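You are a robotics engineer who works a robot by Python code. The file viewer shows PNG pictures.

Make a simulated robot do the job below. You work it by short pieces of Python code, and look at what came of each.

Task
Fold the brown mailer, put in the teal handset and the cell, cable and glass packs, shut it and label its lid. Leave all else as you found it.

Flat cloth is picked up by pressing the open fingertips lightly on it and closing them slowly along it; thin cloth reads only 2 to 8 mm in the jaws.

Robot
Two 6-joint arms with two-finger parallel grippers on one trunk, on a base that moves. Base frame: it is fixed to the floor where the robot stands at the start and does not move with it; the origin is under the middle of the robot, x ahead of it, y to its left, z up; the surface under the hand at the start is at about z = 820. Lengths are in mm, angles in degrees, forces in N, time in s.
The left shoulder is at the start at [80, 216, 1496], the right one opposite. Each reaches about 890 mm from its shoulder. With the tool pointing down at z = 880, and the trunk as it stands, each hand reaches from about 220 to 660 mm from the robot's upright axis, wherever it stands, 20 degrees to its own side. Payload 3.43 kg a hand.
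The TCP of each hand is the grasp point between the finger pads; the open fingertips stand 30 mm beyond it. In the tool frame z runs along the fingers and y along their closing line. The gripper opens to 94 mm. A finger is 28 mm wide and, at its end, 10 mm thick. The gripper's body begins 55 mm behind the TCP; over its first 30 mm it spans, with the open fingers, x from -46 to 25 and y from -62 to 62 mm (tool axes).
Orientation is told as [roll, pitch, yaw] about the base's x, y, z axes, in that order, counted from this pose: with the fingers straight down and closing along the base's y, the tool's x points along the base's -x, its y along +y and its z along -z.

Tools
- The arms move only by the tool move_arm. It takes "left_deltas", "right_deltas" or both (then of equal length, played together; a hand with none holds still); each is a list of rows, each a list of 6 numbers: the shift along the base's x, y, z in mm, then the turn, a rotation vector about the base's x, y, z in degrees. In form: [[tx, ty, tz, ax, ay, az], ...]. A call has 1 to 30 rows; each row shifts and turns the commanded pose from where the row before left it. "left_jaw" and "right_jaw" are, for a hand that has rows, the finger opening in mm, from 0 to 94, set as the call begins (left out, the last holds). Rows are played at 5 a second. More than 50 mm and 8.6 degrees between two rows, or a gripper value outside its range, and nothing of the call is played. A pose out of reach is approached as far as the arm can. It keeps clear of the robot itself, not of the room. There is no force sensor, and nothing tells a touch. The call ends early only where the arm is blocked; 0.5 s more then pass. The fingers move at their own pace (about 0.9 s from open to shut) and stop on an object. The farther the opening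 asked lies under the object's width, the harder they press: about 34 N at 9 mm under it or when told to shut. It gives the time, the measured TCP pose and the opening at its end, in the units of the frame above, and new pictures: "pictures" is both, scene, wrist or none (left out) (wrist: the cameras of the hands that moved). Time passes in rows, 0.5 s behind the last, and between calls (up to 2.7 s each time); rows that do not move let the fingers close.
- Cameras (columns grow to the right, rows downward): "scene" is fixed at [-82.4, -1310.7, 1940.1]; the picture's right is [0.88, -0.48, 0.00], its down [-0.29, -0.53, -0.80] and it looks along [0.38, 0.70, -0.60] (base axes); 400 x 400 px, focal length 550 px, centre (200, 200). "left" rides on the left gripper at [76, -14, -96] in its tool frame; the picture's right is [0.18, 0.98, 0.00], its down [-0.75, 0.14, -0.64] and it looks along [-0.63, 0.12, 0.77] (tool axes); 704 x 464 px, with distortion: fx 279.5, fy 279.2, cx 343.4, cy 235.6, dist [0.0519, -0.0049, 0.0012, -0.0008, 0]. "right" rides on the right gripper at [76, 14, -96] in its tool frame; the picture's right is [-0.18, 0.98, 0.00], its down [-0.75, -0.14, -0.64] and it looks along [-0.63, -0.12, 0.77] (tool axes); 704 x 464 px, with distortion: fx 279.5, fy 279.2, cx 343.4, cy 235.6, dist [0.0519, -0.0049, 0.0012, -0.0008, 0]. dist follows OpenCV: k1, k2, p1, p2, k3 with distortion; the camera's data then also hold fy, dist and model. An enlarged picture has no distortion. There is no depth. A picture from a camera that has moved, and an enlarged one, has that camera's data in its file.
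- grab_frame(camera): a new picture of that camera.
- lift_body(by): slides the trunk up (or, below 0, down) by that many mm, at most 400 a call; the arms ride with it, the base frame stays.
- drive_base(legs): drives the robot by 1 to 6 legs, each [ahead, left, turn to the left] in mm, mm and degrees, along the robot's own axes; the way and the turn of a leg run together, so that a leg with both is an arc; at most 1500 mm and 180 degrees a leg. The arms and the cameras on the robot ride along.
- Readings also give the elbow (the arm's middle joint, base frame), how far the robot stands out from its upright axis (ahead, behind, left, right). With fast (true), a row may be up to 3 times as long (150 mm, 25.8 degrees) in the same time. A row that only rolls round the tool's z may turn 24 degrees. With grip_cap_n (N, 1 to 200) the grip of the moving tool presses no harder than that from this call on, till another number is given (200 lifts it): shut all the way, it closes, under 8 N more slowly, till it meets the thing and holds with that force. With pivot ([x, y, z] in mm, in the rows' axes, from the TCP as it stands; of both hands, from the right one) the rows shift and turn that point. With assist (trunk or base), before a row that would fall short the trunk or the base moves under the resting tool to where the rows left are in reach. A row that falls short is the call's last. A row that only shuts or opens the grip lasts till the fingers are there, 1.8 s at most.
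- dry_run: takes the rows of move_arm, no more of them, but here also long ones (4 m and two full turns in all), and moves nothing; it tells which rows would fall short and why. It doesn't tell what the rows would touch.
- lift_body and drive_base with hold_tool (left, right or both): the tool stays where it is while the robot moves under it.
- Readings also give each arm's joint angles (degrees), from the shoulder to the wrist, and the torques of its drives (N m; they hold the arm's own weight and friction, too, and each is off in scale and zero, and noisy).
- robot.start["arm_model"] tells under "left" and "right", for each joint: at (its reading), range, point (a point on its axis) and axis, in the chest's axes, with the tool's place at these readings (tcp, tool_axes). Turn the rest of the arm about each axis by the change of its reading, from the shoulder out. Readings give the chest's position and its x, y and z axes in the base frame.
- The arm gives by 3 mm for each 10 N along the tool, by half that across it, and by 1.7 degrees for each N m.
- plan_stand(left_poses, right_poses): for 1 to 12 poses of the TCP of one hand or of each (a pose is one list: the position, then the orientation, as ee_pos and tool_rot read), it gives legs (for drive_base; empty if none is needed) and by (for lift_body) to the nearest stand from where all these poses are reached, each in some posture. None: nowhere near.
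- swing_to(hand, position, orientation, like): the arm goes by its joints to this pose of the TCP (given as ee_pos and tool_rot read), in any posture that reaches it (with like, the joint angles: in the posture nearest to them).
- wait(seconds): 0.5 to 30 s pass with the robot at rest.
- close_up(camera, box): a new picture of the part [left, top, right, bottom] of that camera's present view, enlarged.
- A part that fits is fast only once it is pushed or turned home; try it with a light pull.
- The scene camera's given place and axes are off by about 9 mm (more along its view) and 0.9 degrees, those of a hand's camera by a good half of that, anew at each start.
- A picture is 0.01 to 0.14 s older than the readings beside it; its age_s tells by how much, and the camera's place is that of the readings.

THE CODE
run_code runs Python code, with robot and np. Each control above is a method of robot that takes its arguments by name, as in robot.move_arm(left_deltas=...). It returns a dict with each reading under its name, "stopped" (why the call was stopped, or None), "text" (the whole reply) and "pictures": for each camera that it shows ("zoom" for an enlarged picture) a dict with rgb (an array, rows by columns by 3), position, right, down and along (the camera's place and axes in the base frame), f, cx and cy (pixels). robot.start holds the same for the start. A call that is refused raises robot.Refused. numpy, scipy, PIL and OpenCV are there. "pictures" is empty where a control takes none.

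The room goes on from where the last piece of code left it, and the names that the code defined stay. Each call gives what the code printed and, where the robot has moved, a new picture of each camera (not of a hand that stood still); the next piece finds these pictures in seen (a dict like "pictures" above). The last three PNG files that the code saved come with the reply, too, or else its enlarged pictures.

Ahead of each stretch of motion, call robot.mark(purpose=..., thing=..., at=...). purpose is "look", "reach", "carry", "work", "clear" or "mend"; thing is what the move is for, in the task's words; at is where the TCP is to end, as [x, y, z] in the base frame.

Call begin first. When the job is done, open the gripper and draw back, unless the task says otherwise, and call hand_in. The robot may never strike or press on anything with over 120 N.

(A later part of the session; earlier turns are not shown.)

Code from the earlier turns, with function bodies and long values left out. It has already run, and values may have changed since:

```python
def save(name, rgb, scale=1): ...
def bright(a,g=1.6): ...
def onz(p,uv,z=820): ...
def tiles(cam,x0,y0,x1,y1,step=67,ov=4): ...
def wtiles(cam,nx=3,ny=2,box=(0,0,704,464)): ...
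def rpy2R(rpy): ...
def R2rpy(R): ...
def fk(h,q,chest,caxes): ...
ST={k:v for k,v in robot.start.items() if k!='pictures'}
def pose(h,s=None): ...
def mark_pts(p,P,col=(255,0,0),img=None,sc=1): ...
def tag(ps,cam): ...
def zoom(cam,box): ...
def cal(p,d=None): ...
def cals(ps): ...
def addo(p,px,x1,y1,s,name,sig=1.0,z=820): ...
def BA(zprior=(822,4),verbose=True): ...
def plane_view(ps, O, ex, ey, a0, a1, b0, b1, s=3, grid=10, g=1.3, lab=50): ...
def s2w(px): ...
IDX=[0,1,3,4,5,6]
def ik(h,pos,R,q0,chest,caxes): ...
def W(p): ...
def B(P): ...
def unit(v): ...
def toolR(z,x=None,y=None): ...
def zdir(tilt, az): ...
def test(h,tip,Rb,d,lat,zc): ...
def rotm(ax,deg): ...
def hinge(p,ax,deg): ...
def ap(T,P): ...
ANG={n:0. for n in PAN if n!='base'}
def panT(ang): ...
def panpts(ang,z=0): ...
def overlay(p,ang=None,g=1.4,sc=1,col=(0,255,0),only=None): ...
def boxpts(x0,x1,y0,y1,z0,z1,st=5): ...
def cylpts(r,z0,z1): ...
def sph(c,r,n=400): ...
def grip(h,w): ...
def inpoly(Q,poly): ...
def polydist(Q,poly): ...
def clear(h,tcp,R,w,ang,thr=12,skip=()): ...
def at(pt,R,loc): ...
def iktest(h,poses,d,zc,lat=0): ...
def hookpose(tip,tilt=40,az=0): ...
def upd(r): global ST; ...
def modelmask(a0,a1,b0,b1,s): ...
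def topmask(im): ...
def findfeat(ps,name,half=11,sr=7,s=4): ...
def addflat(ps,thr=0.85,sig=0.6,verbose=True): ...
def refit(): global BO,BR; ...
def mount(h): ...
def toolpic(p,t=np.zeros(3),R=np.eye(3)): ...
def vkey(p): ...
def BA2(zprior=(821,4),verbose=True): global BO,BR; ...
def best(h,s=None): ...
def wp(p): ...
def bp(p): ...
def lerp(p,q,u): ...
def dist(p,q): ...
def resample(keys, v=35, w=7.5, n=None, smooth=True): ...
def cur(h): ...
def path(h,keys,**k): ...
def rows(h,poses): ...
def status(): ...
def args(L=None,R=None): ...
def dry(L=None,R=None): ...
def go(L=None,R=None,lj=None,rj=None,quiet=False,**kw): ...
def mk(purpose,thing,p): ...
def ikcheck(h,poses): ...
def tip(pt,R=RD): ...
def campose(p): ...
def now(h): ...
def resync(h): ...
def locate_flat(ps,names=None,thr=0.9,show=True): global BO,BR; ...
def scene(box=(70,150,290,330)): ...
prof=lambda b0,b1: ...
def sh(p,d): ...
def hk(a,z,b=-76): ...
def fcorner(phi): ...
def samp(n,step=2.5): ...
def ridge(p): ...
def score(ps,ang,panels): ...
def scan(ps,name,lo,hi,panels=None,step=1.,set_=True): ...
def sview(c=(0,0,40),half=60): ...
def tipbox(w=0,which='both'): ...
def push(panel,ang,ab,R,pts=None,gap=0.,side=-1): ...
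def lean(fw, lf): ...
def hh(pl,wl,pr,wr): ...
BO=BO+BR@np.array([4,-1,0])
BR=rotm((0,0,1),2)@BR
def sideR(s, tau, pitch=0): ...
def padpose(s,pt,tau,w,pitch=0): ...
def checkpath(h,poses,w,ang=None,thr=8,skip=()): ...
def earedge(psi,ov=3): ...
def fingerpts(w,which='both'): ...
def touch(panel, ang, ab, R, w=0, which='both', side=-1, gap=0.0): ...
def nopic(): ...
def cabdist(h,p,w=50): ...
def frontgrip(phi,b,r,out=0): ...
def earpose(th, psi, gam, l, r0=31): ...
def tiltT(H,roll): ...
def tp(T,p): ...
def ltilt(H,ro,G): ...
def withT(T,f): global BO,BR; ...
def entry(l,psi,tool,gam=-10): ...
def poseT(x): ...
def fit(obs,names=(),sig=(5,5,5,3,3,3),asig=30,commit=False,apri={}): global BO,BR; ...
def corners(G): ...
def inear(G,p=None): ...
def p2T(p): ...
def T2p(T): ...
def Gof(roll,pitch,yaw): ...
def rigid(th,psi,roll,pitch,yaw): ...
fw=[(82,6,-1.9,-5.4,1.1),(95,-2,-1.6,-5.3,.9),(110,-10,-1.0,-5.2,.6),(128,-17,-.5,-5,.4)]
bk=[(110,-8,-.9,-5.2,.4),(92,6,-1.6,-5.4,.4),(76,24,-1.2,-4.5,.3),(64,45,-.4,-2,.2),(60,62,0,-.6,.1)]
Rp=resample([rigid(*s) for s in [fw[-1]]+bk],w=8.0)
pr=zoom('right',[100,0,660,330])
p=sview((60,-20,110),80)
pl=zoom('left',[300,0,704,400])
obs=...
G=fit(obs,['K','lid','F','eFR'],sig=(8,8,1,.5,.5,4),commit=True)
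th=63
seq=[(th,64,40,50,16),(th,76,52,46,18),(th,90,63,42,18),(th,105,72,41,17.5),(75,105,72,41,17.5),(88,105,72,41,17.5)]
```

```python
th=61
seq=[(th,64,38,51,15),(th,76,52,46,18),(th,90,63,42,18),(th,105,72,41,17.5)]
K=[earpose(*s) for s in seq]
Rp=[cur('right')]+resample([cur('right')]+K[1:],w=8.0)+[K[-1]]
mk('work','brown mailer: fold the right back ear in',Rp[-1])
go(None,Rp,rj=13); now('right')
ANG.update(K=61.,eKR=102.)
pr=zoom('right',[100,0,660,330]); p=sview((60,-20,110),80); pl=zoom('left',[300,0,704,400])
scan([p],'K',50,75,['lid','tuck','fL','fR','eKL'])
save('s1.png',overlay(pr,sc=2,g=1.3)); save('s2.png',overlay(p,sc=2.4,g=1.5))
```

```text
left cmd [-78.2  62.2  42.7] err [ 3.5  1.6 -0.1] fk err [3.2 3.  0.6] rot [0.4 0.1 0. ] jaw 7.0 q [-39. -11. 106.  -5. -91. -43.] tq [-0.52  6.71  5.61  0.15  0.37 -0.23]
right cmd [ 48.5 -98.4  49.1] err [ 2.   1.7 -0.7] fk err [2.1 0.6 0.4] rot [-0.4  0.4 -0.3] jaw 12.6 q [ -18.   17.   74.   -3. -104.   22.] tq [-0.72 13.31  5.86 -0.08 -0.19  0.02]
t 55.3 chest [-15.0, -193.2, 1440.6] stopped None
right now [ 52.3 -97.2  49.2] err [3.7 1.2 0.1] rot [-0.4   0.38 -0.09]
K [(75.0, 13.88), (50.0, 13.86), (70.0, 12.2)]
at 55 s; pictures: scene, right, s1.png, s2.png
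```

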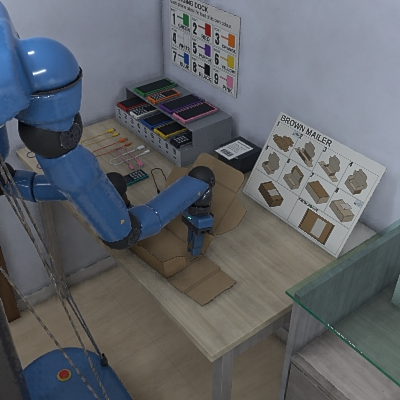

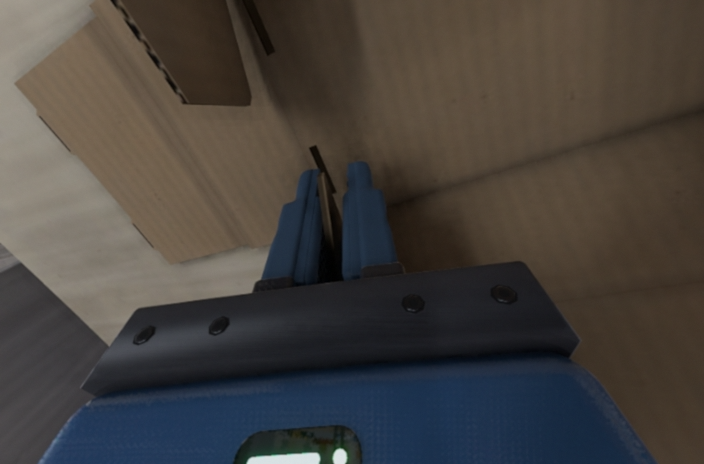

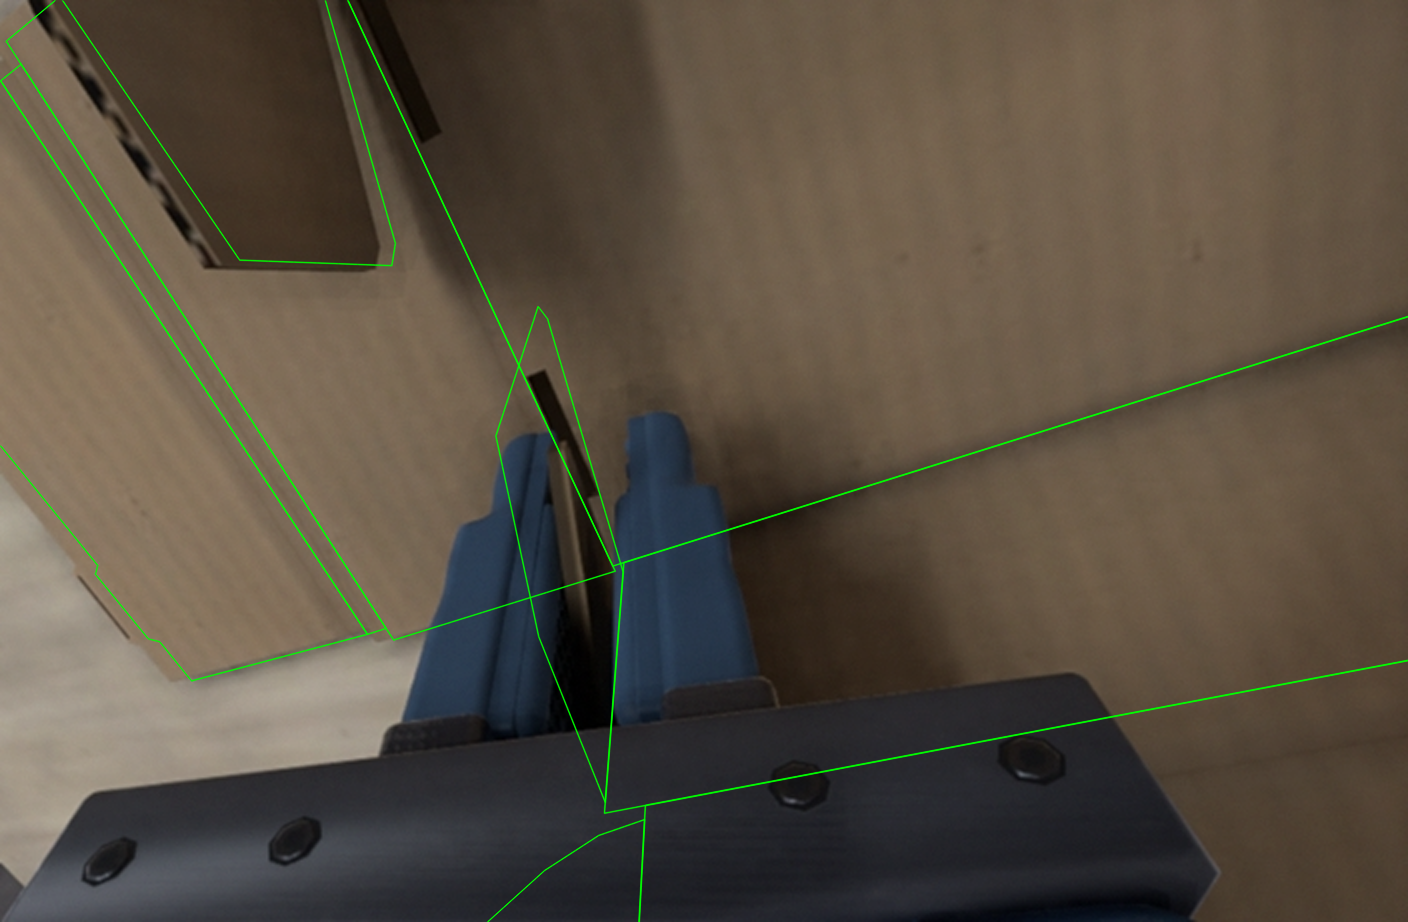

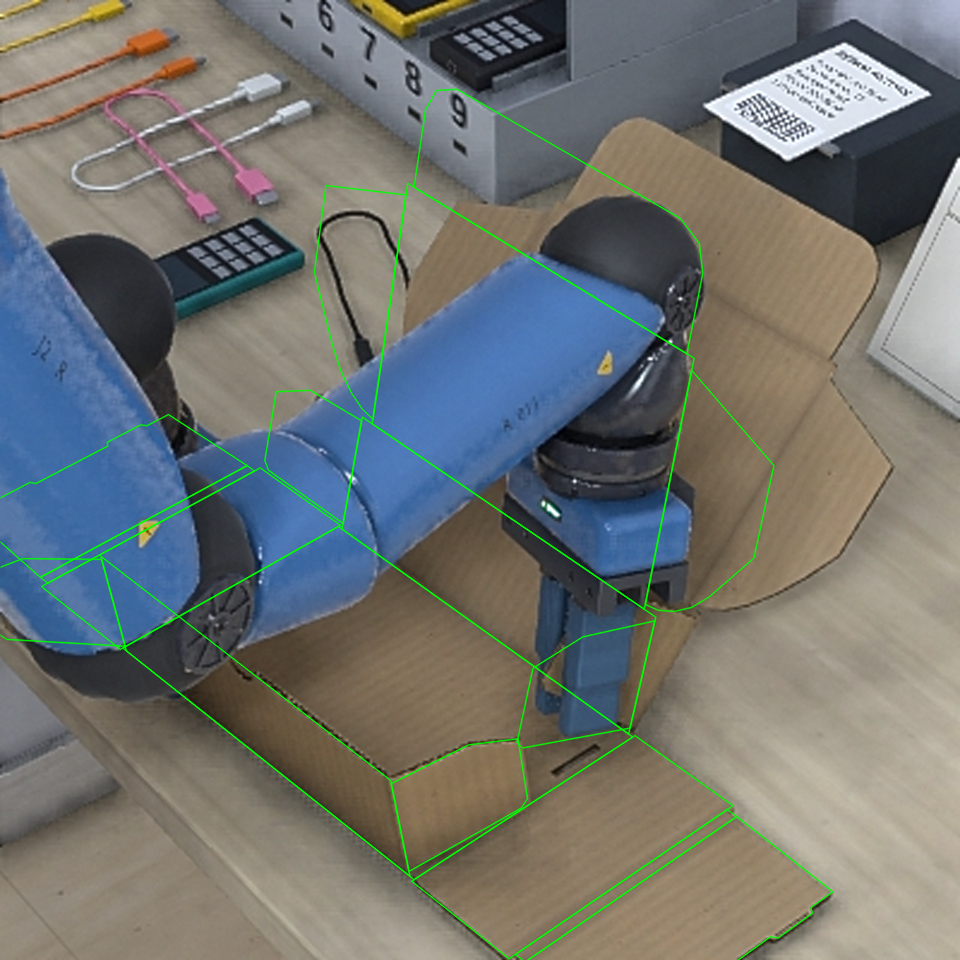

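```python
ANG.update(K=48.)
obs=[(pr,2,(380,640),'oR',(73,-181.5)),(pr,2,(536,374),'base',(23,-106.7,0)),(pr,2,(431,137),'base',(-23,-106.7,0)),(pr,2,(205,267),'eFR',(-121.5,-177.5)),(pr,2,(172,681),'iR',(66,-254.3)),
(p,2.4,(456,201),'fL',(252,161.3)),(p,2.4,(837,366),'lid',(279.5,-102.3)),(p,2.4,(893,466),'fR',(252,-161.3)),(p,2.4,(838,556),'fR',(201.5,-161.3)),(p,2.4,(698,615),'K',(139.7,-110.3)),(p,2.4,(831,892),'iR',(66,-254.3)),(p,2.4,(576,760),'base',(38,-106.7,0)),(p,2.4,(414,879),'oR',(-73,-113.3)),(p,2.4,(518,740),'eFR',(-121.5,-177.5))]
G=fit(obs,['K','lid','eFR'],sig=(8,8,1,.5,.5,4),commit=False)
ANG['eKR']=100.
t,R_=bp(now('right')); inear(np.eye(4),(t,R_))
save('s1.png',overlay(pr,sc=2,g=1.3)); save('s2.png',overlay(p,sc=2.4,g=1.5))
```

```text
pose [ 0.7 -1.9  0.7 -0.6  0.1 -0.7] {'K': 48.9, 'lid': -4.7, 'eFR': 78.1} res [0.9 0.7 0.5 0.7 0.6 0.4 0.8 0.6 0.2 0.2 1.2 0.4 1.3 1.2]
right now [ 52.3 -97.2  49.2] err [3.7 1.2 0.1] rot [-0.4   0.38 -0.09]
ref in ear: r 11.2 l 41.2 off 4.6 gamma 60.4 normal [0.05 0.09 0.99]
at 55 s; pictures: s1.png, s2.png
```

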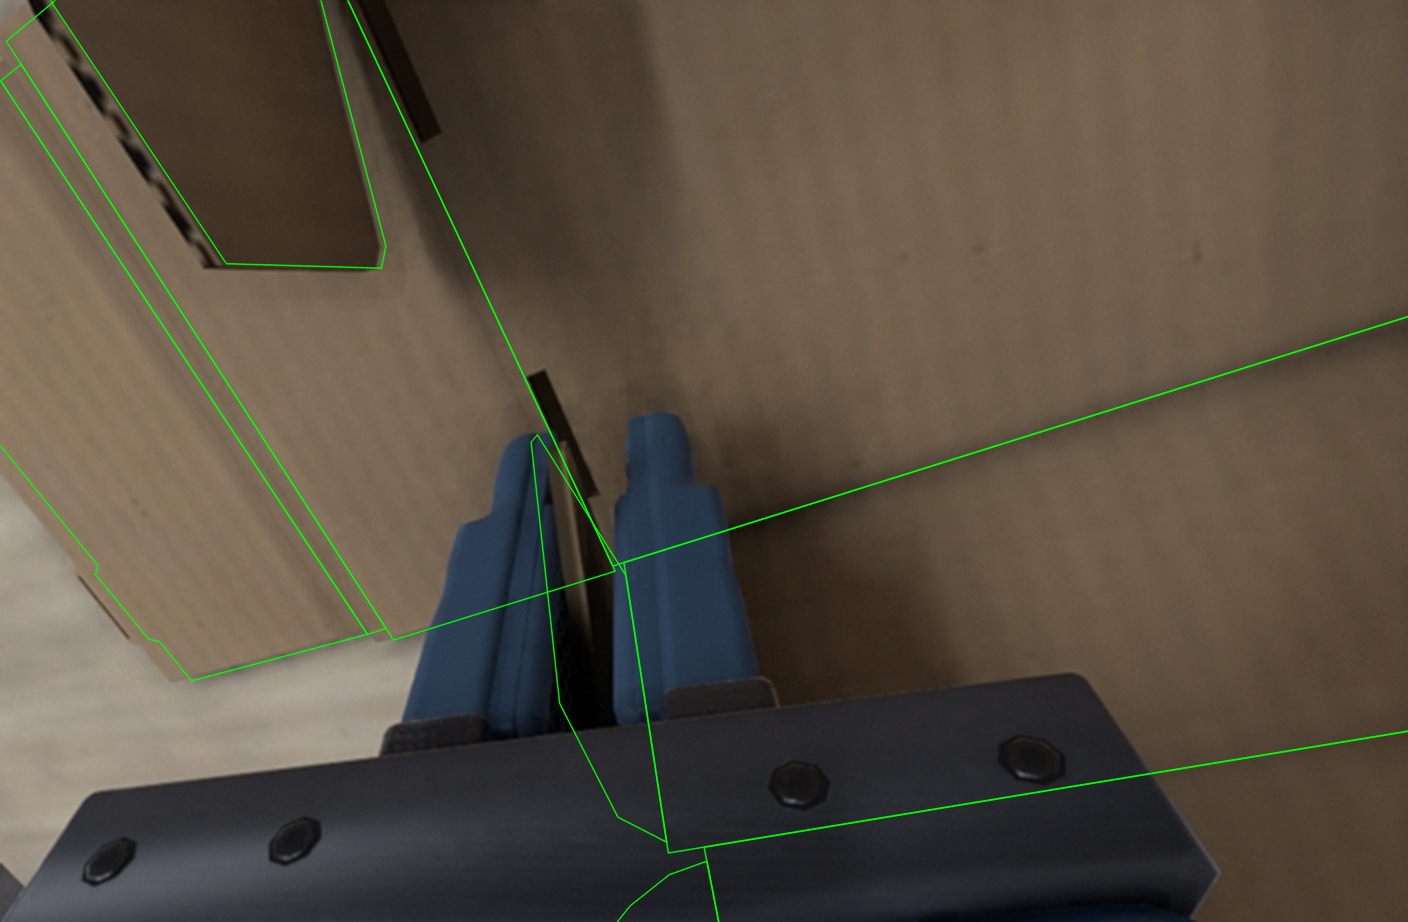

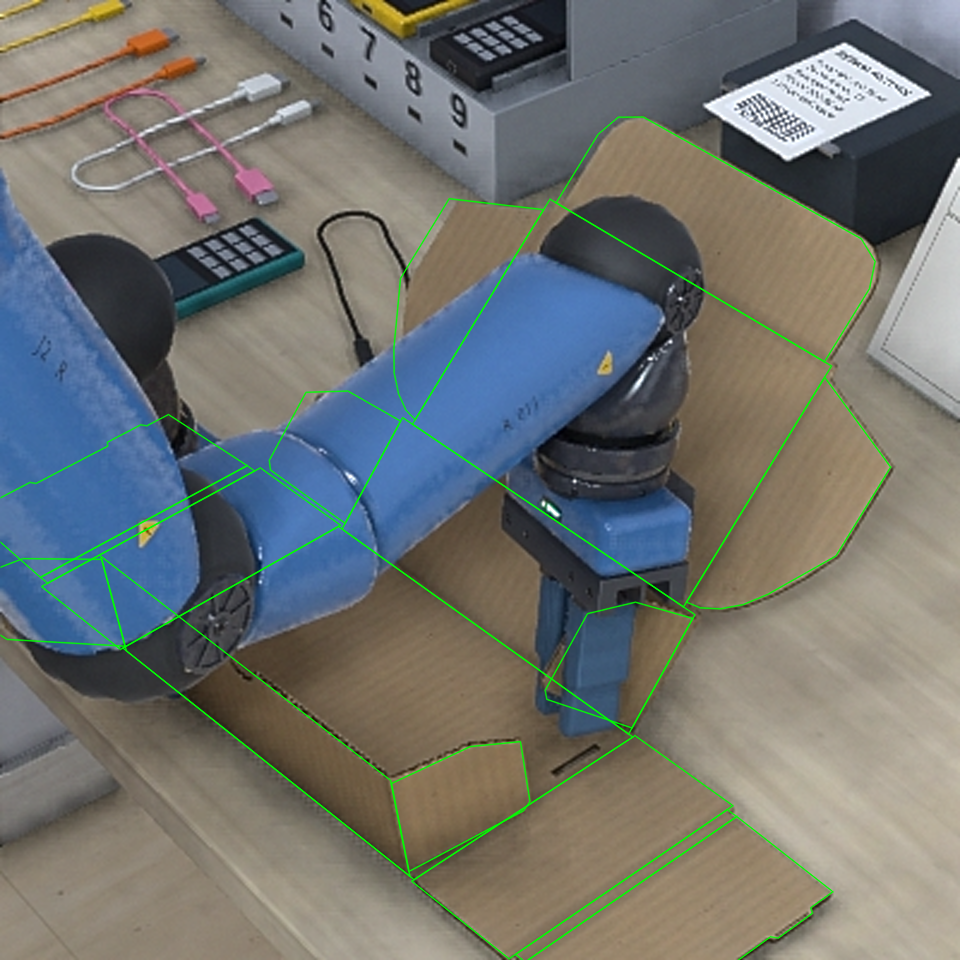

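```python
BO=BO+BR@np.array([0.4,-1.0,0]); BR=rotm((0,0,1),-0.4)@BR
for gam,r0 in ((64,18),(67,18),(70,18)):
  for s in [(49,104,gam,41,r0),(68,104,gam,41,r0),(87,104,gam,41,r0)]:
    p_=earpose(*s); q,e,m=ik('right',*wp(p_),ST['right_joint angles'],np.array(ST['chest position']),ST['chest axes'])
    print(s,p_[0].round(),q[IDX].round(),round(e,1),clear('right',*p_,7,{**ANG,'K':s[0],'eKR':s[1],'lid':-2},skip=('eKR',),thr=20),hh(cur('left'),7,p_,7))
nopic()
```

```text
(49, 104, 64, 41, 18) [ 58. -99.  54.] [ -18.   20.   69.   -4. -106.   20.] 0.0 {'f+/base': 19.8, 'f+/K': 17.4} 74.2
(68, 104, 64, 41, 18) [ 40. -99.  46.] [-20.   6.  89.  -7. -92.  23.] 0.0 {'f-/table': 17.9, 'f+/table': 16.4, 'f+/K': 17.4} 46.8
(87, 104, 64, 41, 18) [ 27. -99.  34.] [-22.  -6.  97. -12. -71.  29.] 0.0 {'f-/table': 2.7, 'f-/base': 0.7, 'f-/eFR': 16.0, 'f-/oR': 1.3, 'f+/table': 2.5, 'f+/base': 0.5, 'f+/K': 17.4, 'body/eFR': 11.5, 'cam/F': 7.8} 46.5
(49, 104, 67, 41, 18) [ 58. -99.  54.] [ -17.   22.   66.   -3. -107.   20.] 0.0 {'f+/base': 19.3, 'f+/K': 17.7} 80.3
(68, 104, 67, 41, 18) [ 41. -99.  47.] [-19.   8.  87.  -5. -95.  23.] 0.0 {'f-/table': 18.6, 'f+/table': 17.0, 'f+/K': 17.7} 49.2
(87, 104, 67, 41, 18) [ 27. -99.  34.] [-21.  -5.  96. -10. -74.  28.] 0.0 {'f-/table': 3.1, 'f-/base': 1.1, 'f-/eFR': 16.9, 'f-/oR': 1.8, 'f+/table': 2.9, 'f+/base': 0.9, 'f+/K': 17.7, 'body/eFR': 14.9, 'cam/F': 13.6} 47.1
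(49, 104, 70, 41, 18) [ 59. -99.  54.] [ -17.   24.   62.   -2. -108.   20.] 0.0 {'f+/base': 18.8, 'f+/K': 18.1, 'body/lid': 15.6} 86.7
(68, 104, 70, 41, 18) [ 42. -99.  47.] [-18.   9.  84.  -4. -97.  22.] 0.0 {'f-/table': 18.6, 'f+/table': 17.1, 'f+/K': 18.1, 'body/lid': 15.6} 52.3
(87, 104, 70, 41, 18) [ 28. -99.  34.] [-21.  -3.  96.  -8. -77.  27.] 0.0 {'f-/table': 3.6, 'f-/base': 1.6, 'f-/eFR': 18.2, 'f-/oR': 2.3, 'f+/table': 3.4, 'f+/base': 1.4, 'f+/K': 18.1, 'body/lid': 15.6, 'body/eFR': 18.3, 'cam/F': 19.9} 48.0
at 55 s; pictures: n.png
```

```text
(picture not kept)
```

```python
K0=sh(earpose(48.5,104,70,41,17.5),(-2.5,-1.2,0))
Rp=path('right',[K0],n=3)+[K0]
mk('reach','brown mailer: right back ear',K0)
go(None,Rp,quiet=True)
go(None,[K0,K0],rj=0); t,R_=bp(now('right'))
pr=zoom('right',[100,0,660,330]); p=sview((60,-20,110),80)
scan([p],'K',40,60,['lid','tuck','fL','fR'],step=.5); ANG['eKR']=104.
inear(np.eye(4),(t,R_))
save('s1.png',overlay(pr,sc=2,g=1.3)); save('s2.png',overlay(p,sc=2.4,g=1.5))
```

```text
left cmd [-79.1  62.7  42.7] err [ 3.5  2.1 -0.4] fk err [3.5 3.4 0.8] rot [ 0.5 -0.   0. ] jaw 7.0 q [-39. -11. 106.  -6. -91. -44.] tq [-0.98  6.92  6.54  0.71  0.71 -0.17]
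right cmd [  56.8 -100.3   53.2] err [ 0.7 -1.  -0.2] fk err [1.5 0.2 0.5] rot [-0.7  0.3  0.6] jaw 6.7 q [ -17.   25.   61.   -3. -108.   20.] tq [-1.13 16.79  5.81  0.81 -0.28  0.05]
t 57.3 chest [-15.3, -193.5, 1440.6] stopped None
right now [ 59.5 -99.1  53. ] err [ 2.7  1.1 -0.3] rot [-0.78  0.32  0.72]
K [(42.0, 25.34)]
ref in ear: r 12.9 l 42.3 off -0.7 gamma 63.7 normal [0.01 0.   1.  ]
at 57 s; pictures: scene, right, s1.png, s2.png
```

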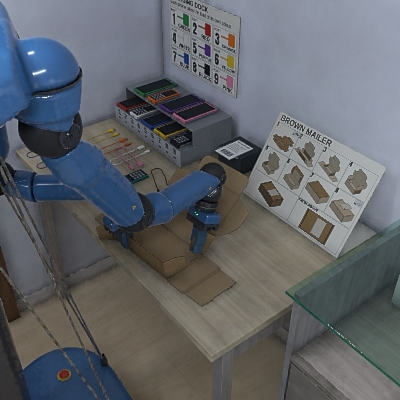

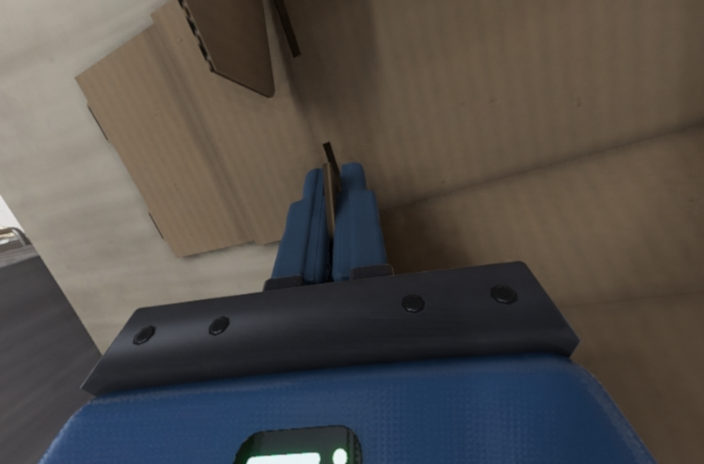

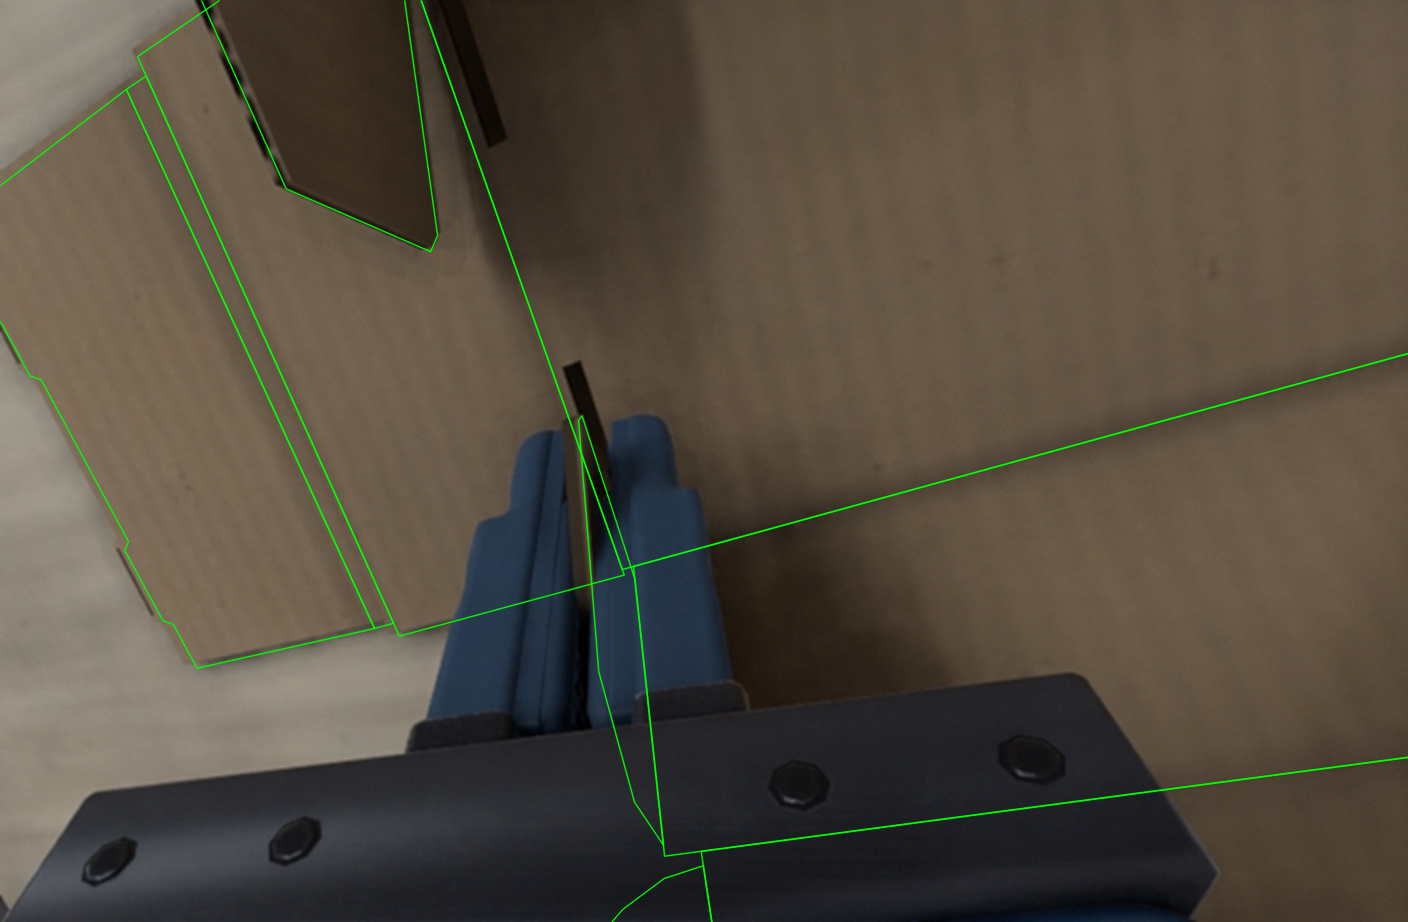

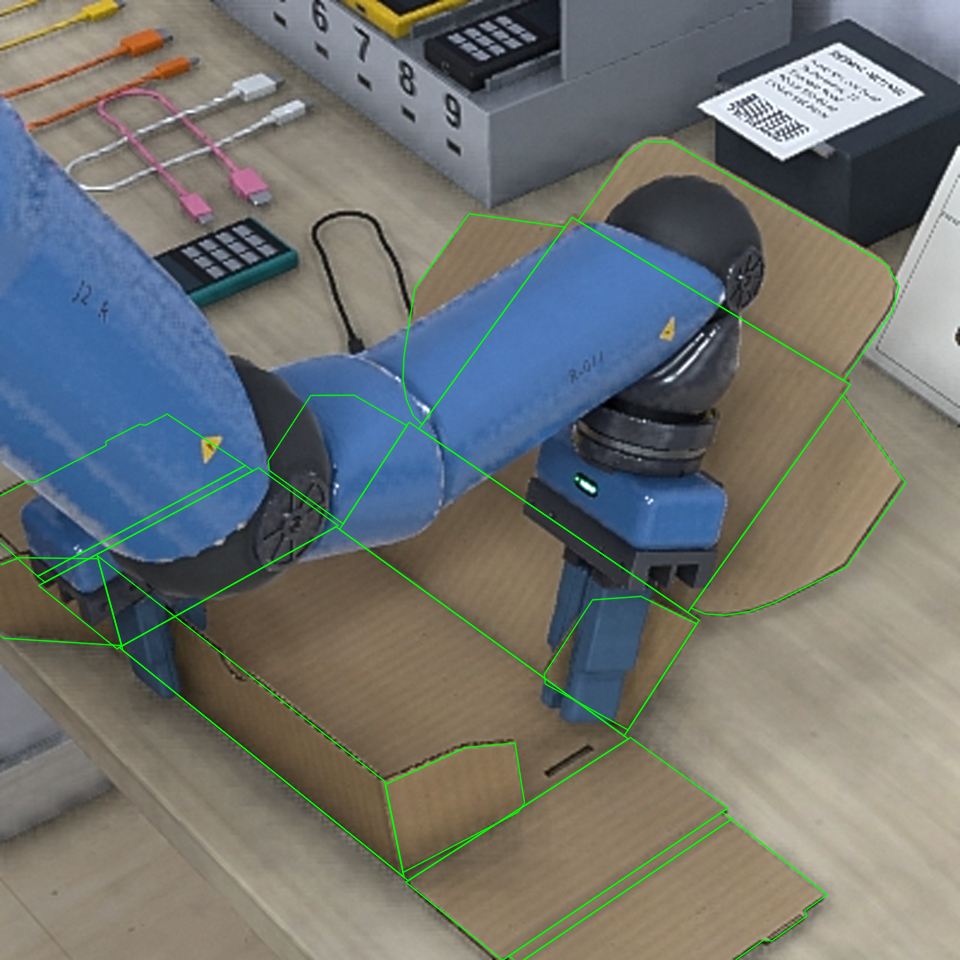

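```python
ANG.update(K=42.5,eKR=104.)
act=sh(cur('right'),(1.6,0.1,0))
X=np.linalg.inv(panT(ANG)['eKR'])@p2T(act)
def hold(th,psi=104): return T2p(panT({'K':th,'eKR':psi})['eKR']@X)
for th in (78,80,82,84): print(th,clear('right',*hold(th),7,{**ANG,'K':th,'lid':-1},skip=('eKR',),thr=15))
Rp=[sh(hold(t),(-e,0,0)) for t,e in zip((49,56.5,64,71.5,78,82),(1.4,1,.6,.3,0,0))]
Rp+=[sh(Rp[-1],(0,0,-3)),sh(Rp[-1],(0,0,-5.5))]
mk('work','brown mailer: stand the back wall up and hold it',Rp[-1])
go(None,Rp); now('right')
pr=zoom('right',[100,0,660,330]); p=sview((40,-20,110),85); pl=zoom('left',[300,0,704,400])
ANG.update(K=82.,lid=-1.)
scan([p],'K',72,92,['lid','tuck','fL','fR'],step=.5)
save('s1.png',overlay(pr,sc=2,g=1.3)); save('s2.png',overlay(p,sc=2.4,g=1.5)); save('s3.png',overlay(pl,sc=1.5,g=1.3))
```

```text
78 {'f-/table': 5.1, 'f+/table': 4.7, 'f+/base': 2.7}
80 {'f-/table': 3.4, 'f-/base': 1.4, 'f-/oR': 1.7, 'f+/table': 3.1, 'f+/base': 1.1}
82 {'f-/table': 1.7, 'f-/base': -0.3, 'f-/oR': 0.1, 'f+/table': 1.5, 'f+/base': -0.5}
84 {'f-/table': -0.0, 'f-/base': -1.0, 'f-/eFR': 14.2, 'f-/oR': -1.0, 'f+/table': -0.0, 'f+/base': -1.0, 'body/eFR': 11.3, 'cam/F': 11.1}
left cmd [-79.1  62.7  42.7] err [3.2 2.8 0.5] fk err [ 2.4  2.2 -0.3] rot [ 0.4 -0.   0. ] jaw 7.0 q [-39. -11. 106.  -5. -91. -44.] tq [-0.04  6.96  7.15  0.47  0.79 -0.21]
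right cmd [  26.9 -100.2   27. ] err [2.3 0.8 5.5] fk err [ 1.7 -0.5  5.5] rot [-0.7  2.1  0.2] jaw 6.7 q [-21.  -2.  94.  -9. -78.  26.] tq [-0.72  3.45  2.79  0.77  0.66  0.17]
t 59.2 chest [-15.7, -194.5, 1440.5] stopped None
right now [ 29.1 -98.7  34. ] err [2.3 1.5 7. ] rot [-0.83  2.08  0.39]
K [(78.0, 31.1), (91.5, 7.69), (84.5, 5.16)]
at 59 s; pictures: scene, right, s1.png, s2.png, s3.png
```

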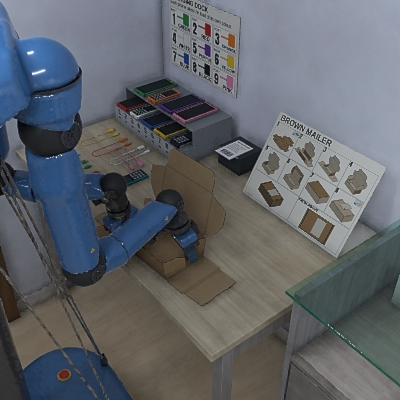

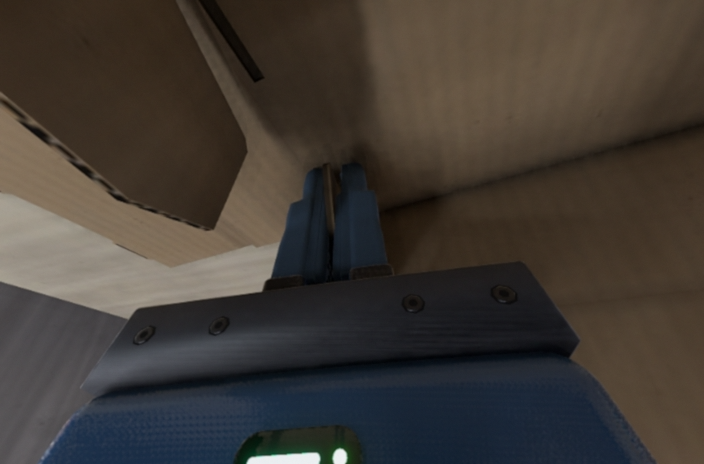

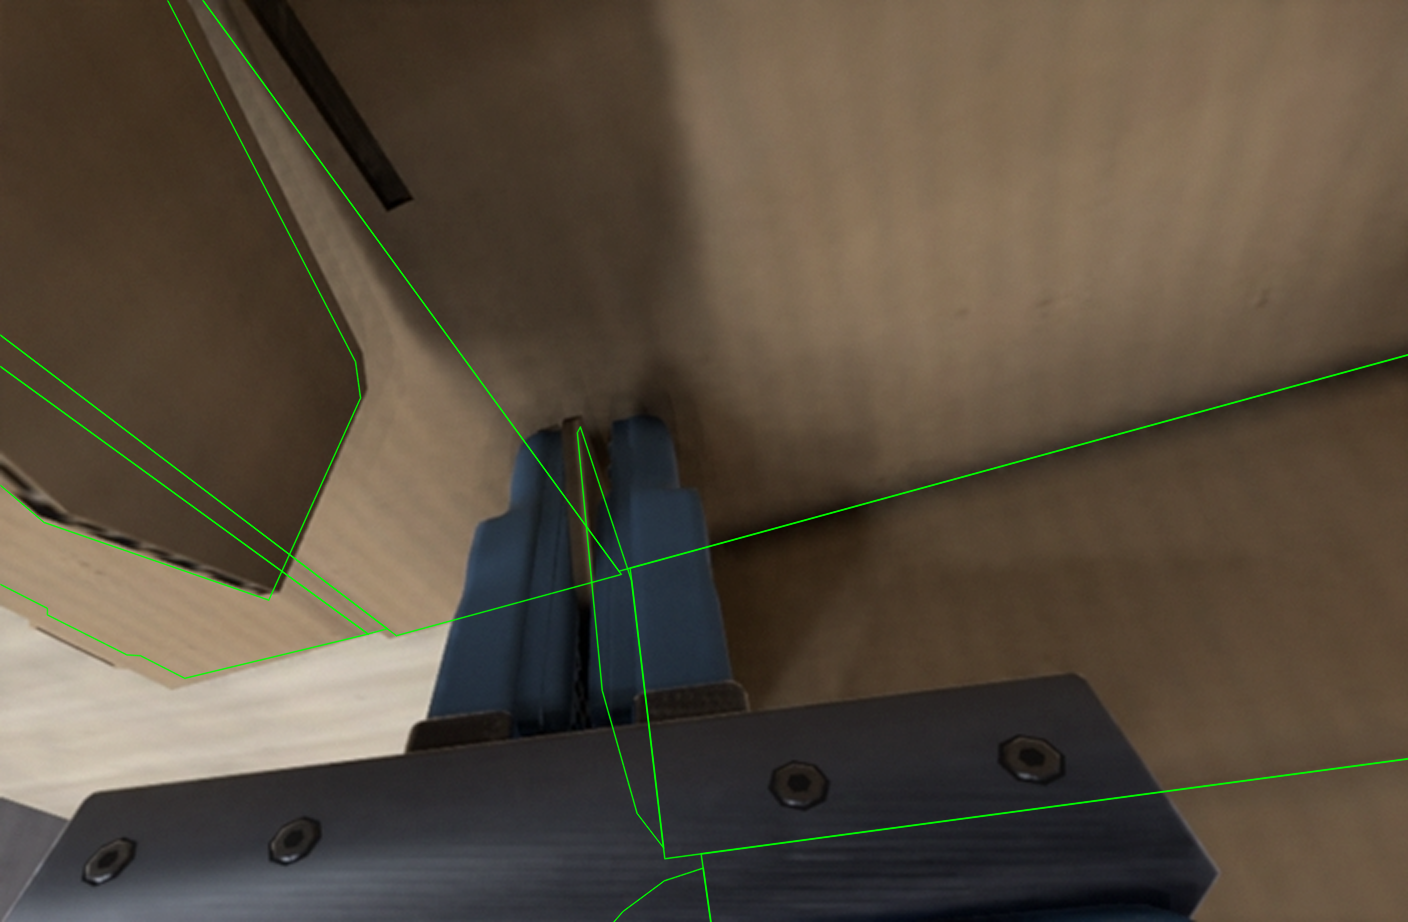

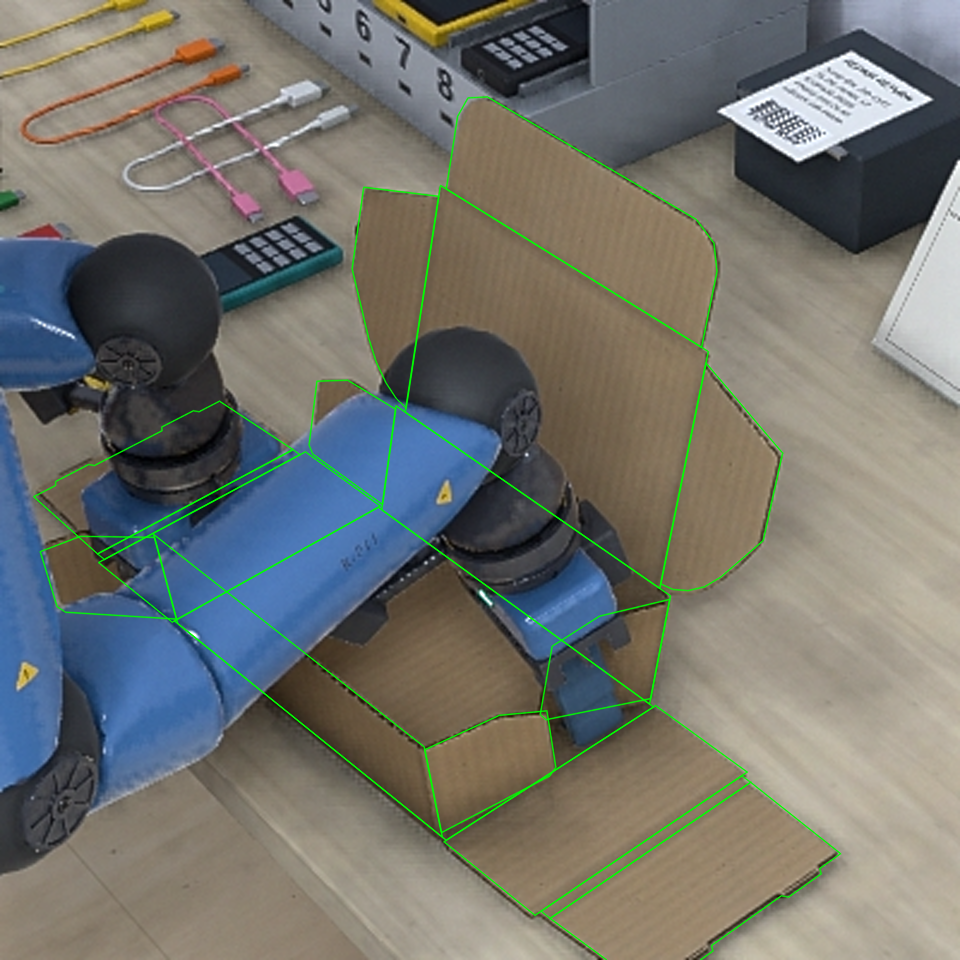

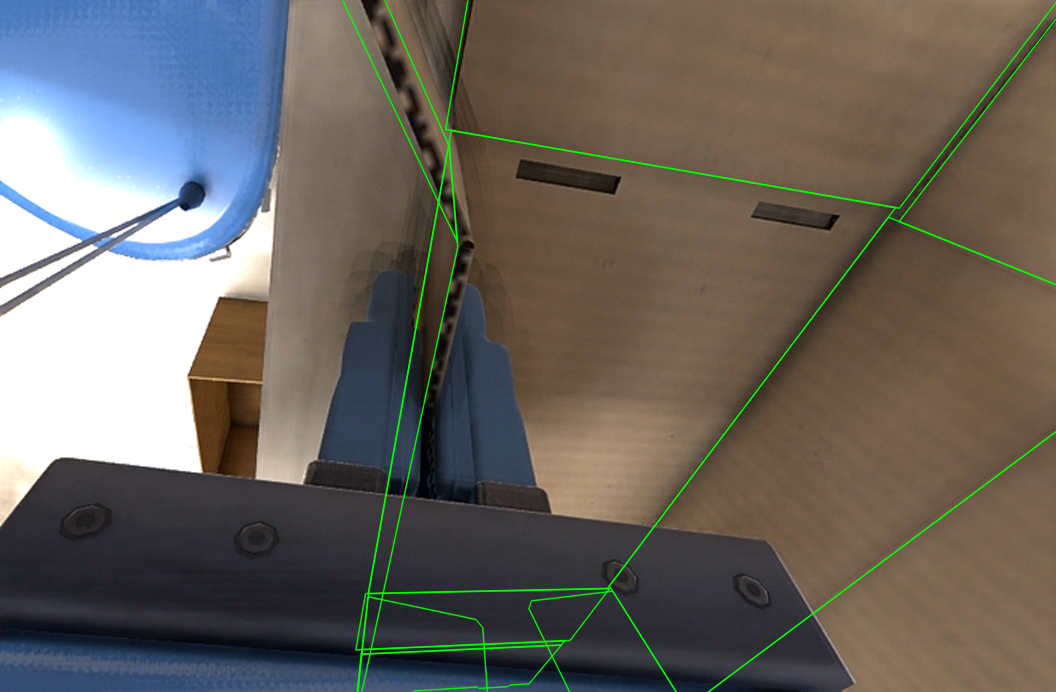

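```python
import inspect
names=[n for n,v in globals().items() if inspect.isfunction(v)]
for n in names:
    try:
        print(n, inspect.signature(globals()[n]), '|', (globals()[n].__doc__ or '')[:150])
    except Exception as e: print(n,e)
print(ANG); print(BO,BR)
status()
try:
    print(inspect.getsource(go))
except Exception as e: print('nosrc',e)
```

```text
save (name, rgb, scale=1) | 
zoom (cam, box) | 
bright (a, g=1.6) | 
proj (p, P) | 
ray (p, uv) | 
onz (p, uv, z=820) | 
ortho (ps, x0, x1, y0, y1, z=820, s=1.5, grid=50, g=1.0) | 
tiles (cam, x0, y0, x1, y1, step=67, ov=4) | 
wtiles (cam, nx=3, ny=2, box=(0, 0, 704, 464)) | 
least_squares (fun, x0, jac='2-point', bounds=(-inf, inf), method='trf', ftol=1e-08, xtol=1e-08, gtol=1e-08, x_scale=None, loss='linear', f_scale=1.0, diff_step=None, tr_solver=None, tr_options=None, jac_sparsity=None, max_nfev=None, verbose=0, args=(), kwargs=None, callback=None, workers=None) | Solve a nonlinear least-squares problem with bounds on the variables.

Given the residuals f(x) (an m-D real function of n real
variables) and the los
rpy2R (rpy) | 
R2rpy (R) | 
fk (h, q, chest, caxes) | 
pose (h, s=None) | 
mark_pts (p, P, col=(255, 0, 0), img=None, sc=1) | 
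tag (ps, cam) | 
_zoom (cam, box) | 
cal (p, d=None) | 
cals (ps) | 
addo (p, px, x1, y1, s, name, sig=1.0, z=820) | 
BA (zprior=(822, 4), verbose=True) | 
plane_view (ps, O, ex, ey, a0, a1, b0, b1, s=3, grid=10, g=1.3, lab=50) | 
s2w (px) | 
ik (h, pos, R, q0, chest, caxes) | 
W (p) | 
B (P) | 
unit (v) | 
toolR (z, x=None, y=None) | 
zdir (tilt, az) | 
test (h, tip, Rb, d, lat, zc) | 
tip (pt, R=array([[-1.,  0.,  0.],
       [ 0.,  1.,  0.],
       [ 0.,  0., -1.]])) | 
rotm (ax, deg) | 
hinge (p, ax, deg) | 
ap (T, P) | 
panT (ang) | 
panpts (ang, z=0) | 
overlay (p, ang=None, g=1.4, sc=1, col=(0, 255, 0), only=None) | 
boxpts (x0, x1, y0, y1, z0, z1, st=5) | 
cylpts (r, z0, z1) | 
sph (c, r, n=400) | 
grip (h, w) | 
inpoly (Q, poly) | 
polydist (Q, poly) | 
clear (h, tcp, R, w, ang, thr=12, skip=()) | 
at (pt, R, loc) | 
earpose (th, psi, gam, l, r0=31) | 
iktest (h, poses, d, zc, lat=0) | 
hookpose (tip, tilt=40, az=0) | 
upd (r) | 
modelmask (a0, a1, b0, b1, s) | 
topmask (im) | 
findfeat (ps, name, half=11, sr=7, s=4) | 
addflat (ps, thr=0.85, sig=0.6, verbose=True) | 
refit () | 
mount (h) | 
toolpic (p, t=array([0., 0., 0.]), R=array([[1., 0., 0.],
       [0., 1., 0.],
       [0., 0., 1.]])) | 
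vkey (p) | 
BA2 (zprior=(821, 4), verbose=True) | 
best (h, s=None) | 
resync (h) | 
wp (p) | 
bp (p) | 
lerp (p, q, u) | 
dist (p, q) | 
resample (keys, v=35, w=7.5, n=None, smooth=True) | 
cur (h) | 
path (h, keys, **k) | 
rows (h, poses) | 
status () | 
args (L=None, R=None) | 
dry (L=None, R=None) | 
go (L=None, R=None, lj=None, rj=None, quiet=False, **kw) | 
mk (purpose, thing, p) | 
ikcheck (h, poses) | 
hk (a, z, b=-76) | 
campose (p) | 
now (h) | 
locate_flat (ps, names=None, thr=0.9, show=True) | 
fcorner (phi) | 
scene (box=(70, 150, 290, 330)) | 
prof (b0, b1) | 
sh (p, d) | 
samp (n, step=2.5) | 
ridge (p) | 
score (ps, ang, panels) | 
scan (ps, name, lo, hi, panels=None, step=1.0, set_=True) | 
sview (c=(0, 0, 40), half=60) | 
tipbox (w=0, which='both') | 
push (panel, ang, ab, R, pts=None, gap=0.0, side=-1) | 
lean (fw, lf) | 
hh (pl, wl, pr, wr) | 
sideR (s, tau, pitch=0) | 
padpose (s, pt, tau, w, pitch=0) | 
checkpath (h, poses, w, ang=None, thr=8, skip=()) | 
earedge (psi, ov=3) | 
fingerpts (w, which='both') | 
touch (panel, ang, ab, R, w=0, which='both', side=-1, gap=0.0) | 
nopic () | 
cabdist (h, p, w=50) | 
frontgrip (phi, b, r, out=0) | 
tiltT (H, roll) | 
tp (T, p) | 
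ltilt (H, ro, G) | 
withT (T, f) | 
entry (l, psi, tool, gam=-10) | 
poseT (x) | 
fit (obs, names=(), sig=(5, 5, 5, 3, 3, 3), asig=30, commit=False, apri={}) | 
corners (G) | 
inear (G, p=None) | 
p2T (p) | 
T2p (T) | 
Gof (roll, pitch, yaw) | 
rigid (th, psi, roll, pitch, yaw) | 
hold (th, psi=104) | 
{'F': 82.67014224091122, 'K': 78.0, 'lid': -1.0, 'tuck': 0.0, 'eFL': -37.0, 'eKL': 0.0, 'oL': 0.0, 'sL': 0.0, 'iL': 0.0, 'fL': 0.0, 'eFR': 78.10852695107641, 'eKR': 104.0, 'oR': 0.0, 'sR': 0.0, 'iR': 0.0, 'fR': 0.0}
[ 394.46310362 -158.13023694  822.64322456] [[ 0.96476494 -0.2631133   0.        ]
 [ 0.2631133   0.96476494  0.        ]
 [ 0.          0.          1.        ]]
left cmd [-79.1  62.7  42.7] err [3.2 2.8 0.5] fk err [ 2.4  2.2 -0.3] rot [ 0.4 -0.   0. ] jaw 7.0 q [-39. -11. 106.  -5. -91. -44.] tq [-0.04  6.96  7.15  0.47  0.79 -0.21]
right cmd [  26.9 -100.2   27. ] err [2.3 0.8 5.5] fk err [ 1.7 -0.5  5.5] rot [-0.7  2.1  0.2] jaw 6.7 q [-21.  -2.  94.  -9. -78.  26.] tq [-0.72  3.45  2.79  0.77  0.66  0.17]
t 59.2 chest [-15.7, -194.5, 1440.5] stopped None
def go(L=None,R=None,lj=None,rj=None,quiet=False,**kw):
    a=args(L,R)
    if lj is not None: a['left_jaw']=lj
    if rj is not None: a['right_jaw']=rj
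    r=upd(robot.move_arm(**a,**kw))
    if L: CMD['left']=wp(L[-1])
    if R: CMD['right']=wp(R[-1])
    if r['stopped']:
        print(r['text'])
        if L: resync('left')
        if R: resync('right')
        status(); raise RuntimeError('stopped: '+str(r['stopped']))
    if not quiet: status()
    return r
at 59 s; pictures: none, as the robot has not moved
```

```python
ps={c:robot.grab_frame(camera=c)['pictures'][c] for c in ['scene','left','right']}
save('s.png',bright(ps['scene']['rgb'],1.3),2.5)
save('l.png',bright(ps['left']['rgb'],1.4),1.6)
save('r.png',bright(ps['right']['rgb'],1.4),1.6)
print(robot.start['arm_model']['left'])
```

```text
{'at': [5.64, 16.79, 0.0, 97.71, 0.0, -114.51, -5.64], 'range': [[-107.0, 107.0], [-66.0, 124.0], [0.0, 0.0], [2.0, 147.0], [-164.0, 164.0], [-115.0, 115.0], [-172.0, 172.0]], 'point': [[79.7, 215.6, 102.1], [79.7, 215.6, 0.2], [111.0, 218.7, -103.9], [219.2, 229.4, -336.0], [326.5, 240.0, -327.5], [522.0, 259.3, -237.9], [522.1, 259.3, -307.9]], 'axis': [[-0.0002, 0.0, 1.0], [0.0983, -0.9952, 0.0], [0.0, 0.0, 0.0], [0.0983, -0.9952, 0.0], [-0.9054, -0.0894, -0.415], [0.0983, -0.9952, -0.0001], [-0.0002, -0.0001, 1.0]], 'slides': [False, False, False, False, False, False, False], 'tcp': [522.1, 259.3, -442.9], 'tool_axes': [[-1.0, 0.0, -0.0002], [0.0, 1.0, 0.0001], [0.0002, 0.0001, -1.0]]}
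at 59 s; pictures: s.png, l.png, r.png
```

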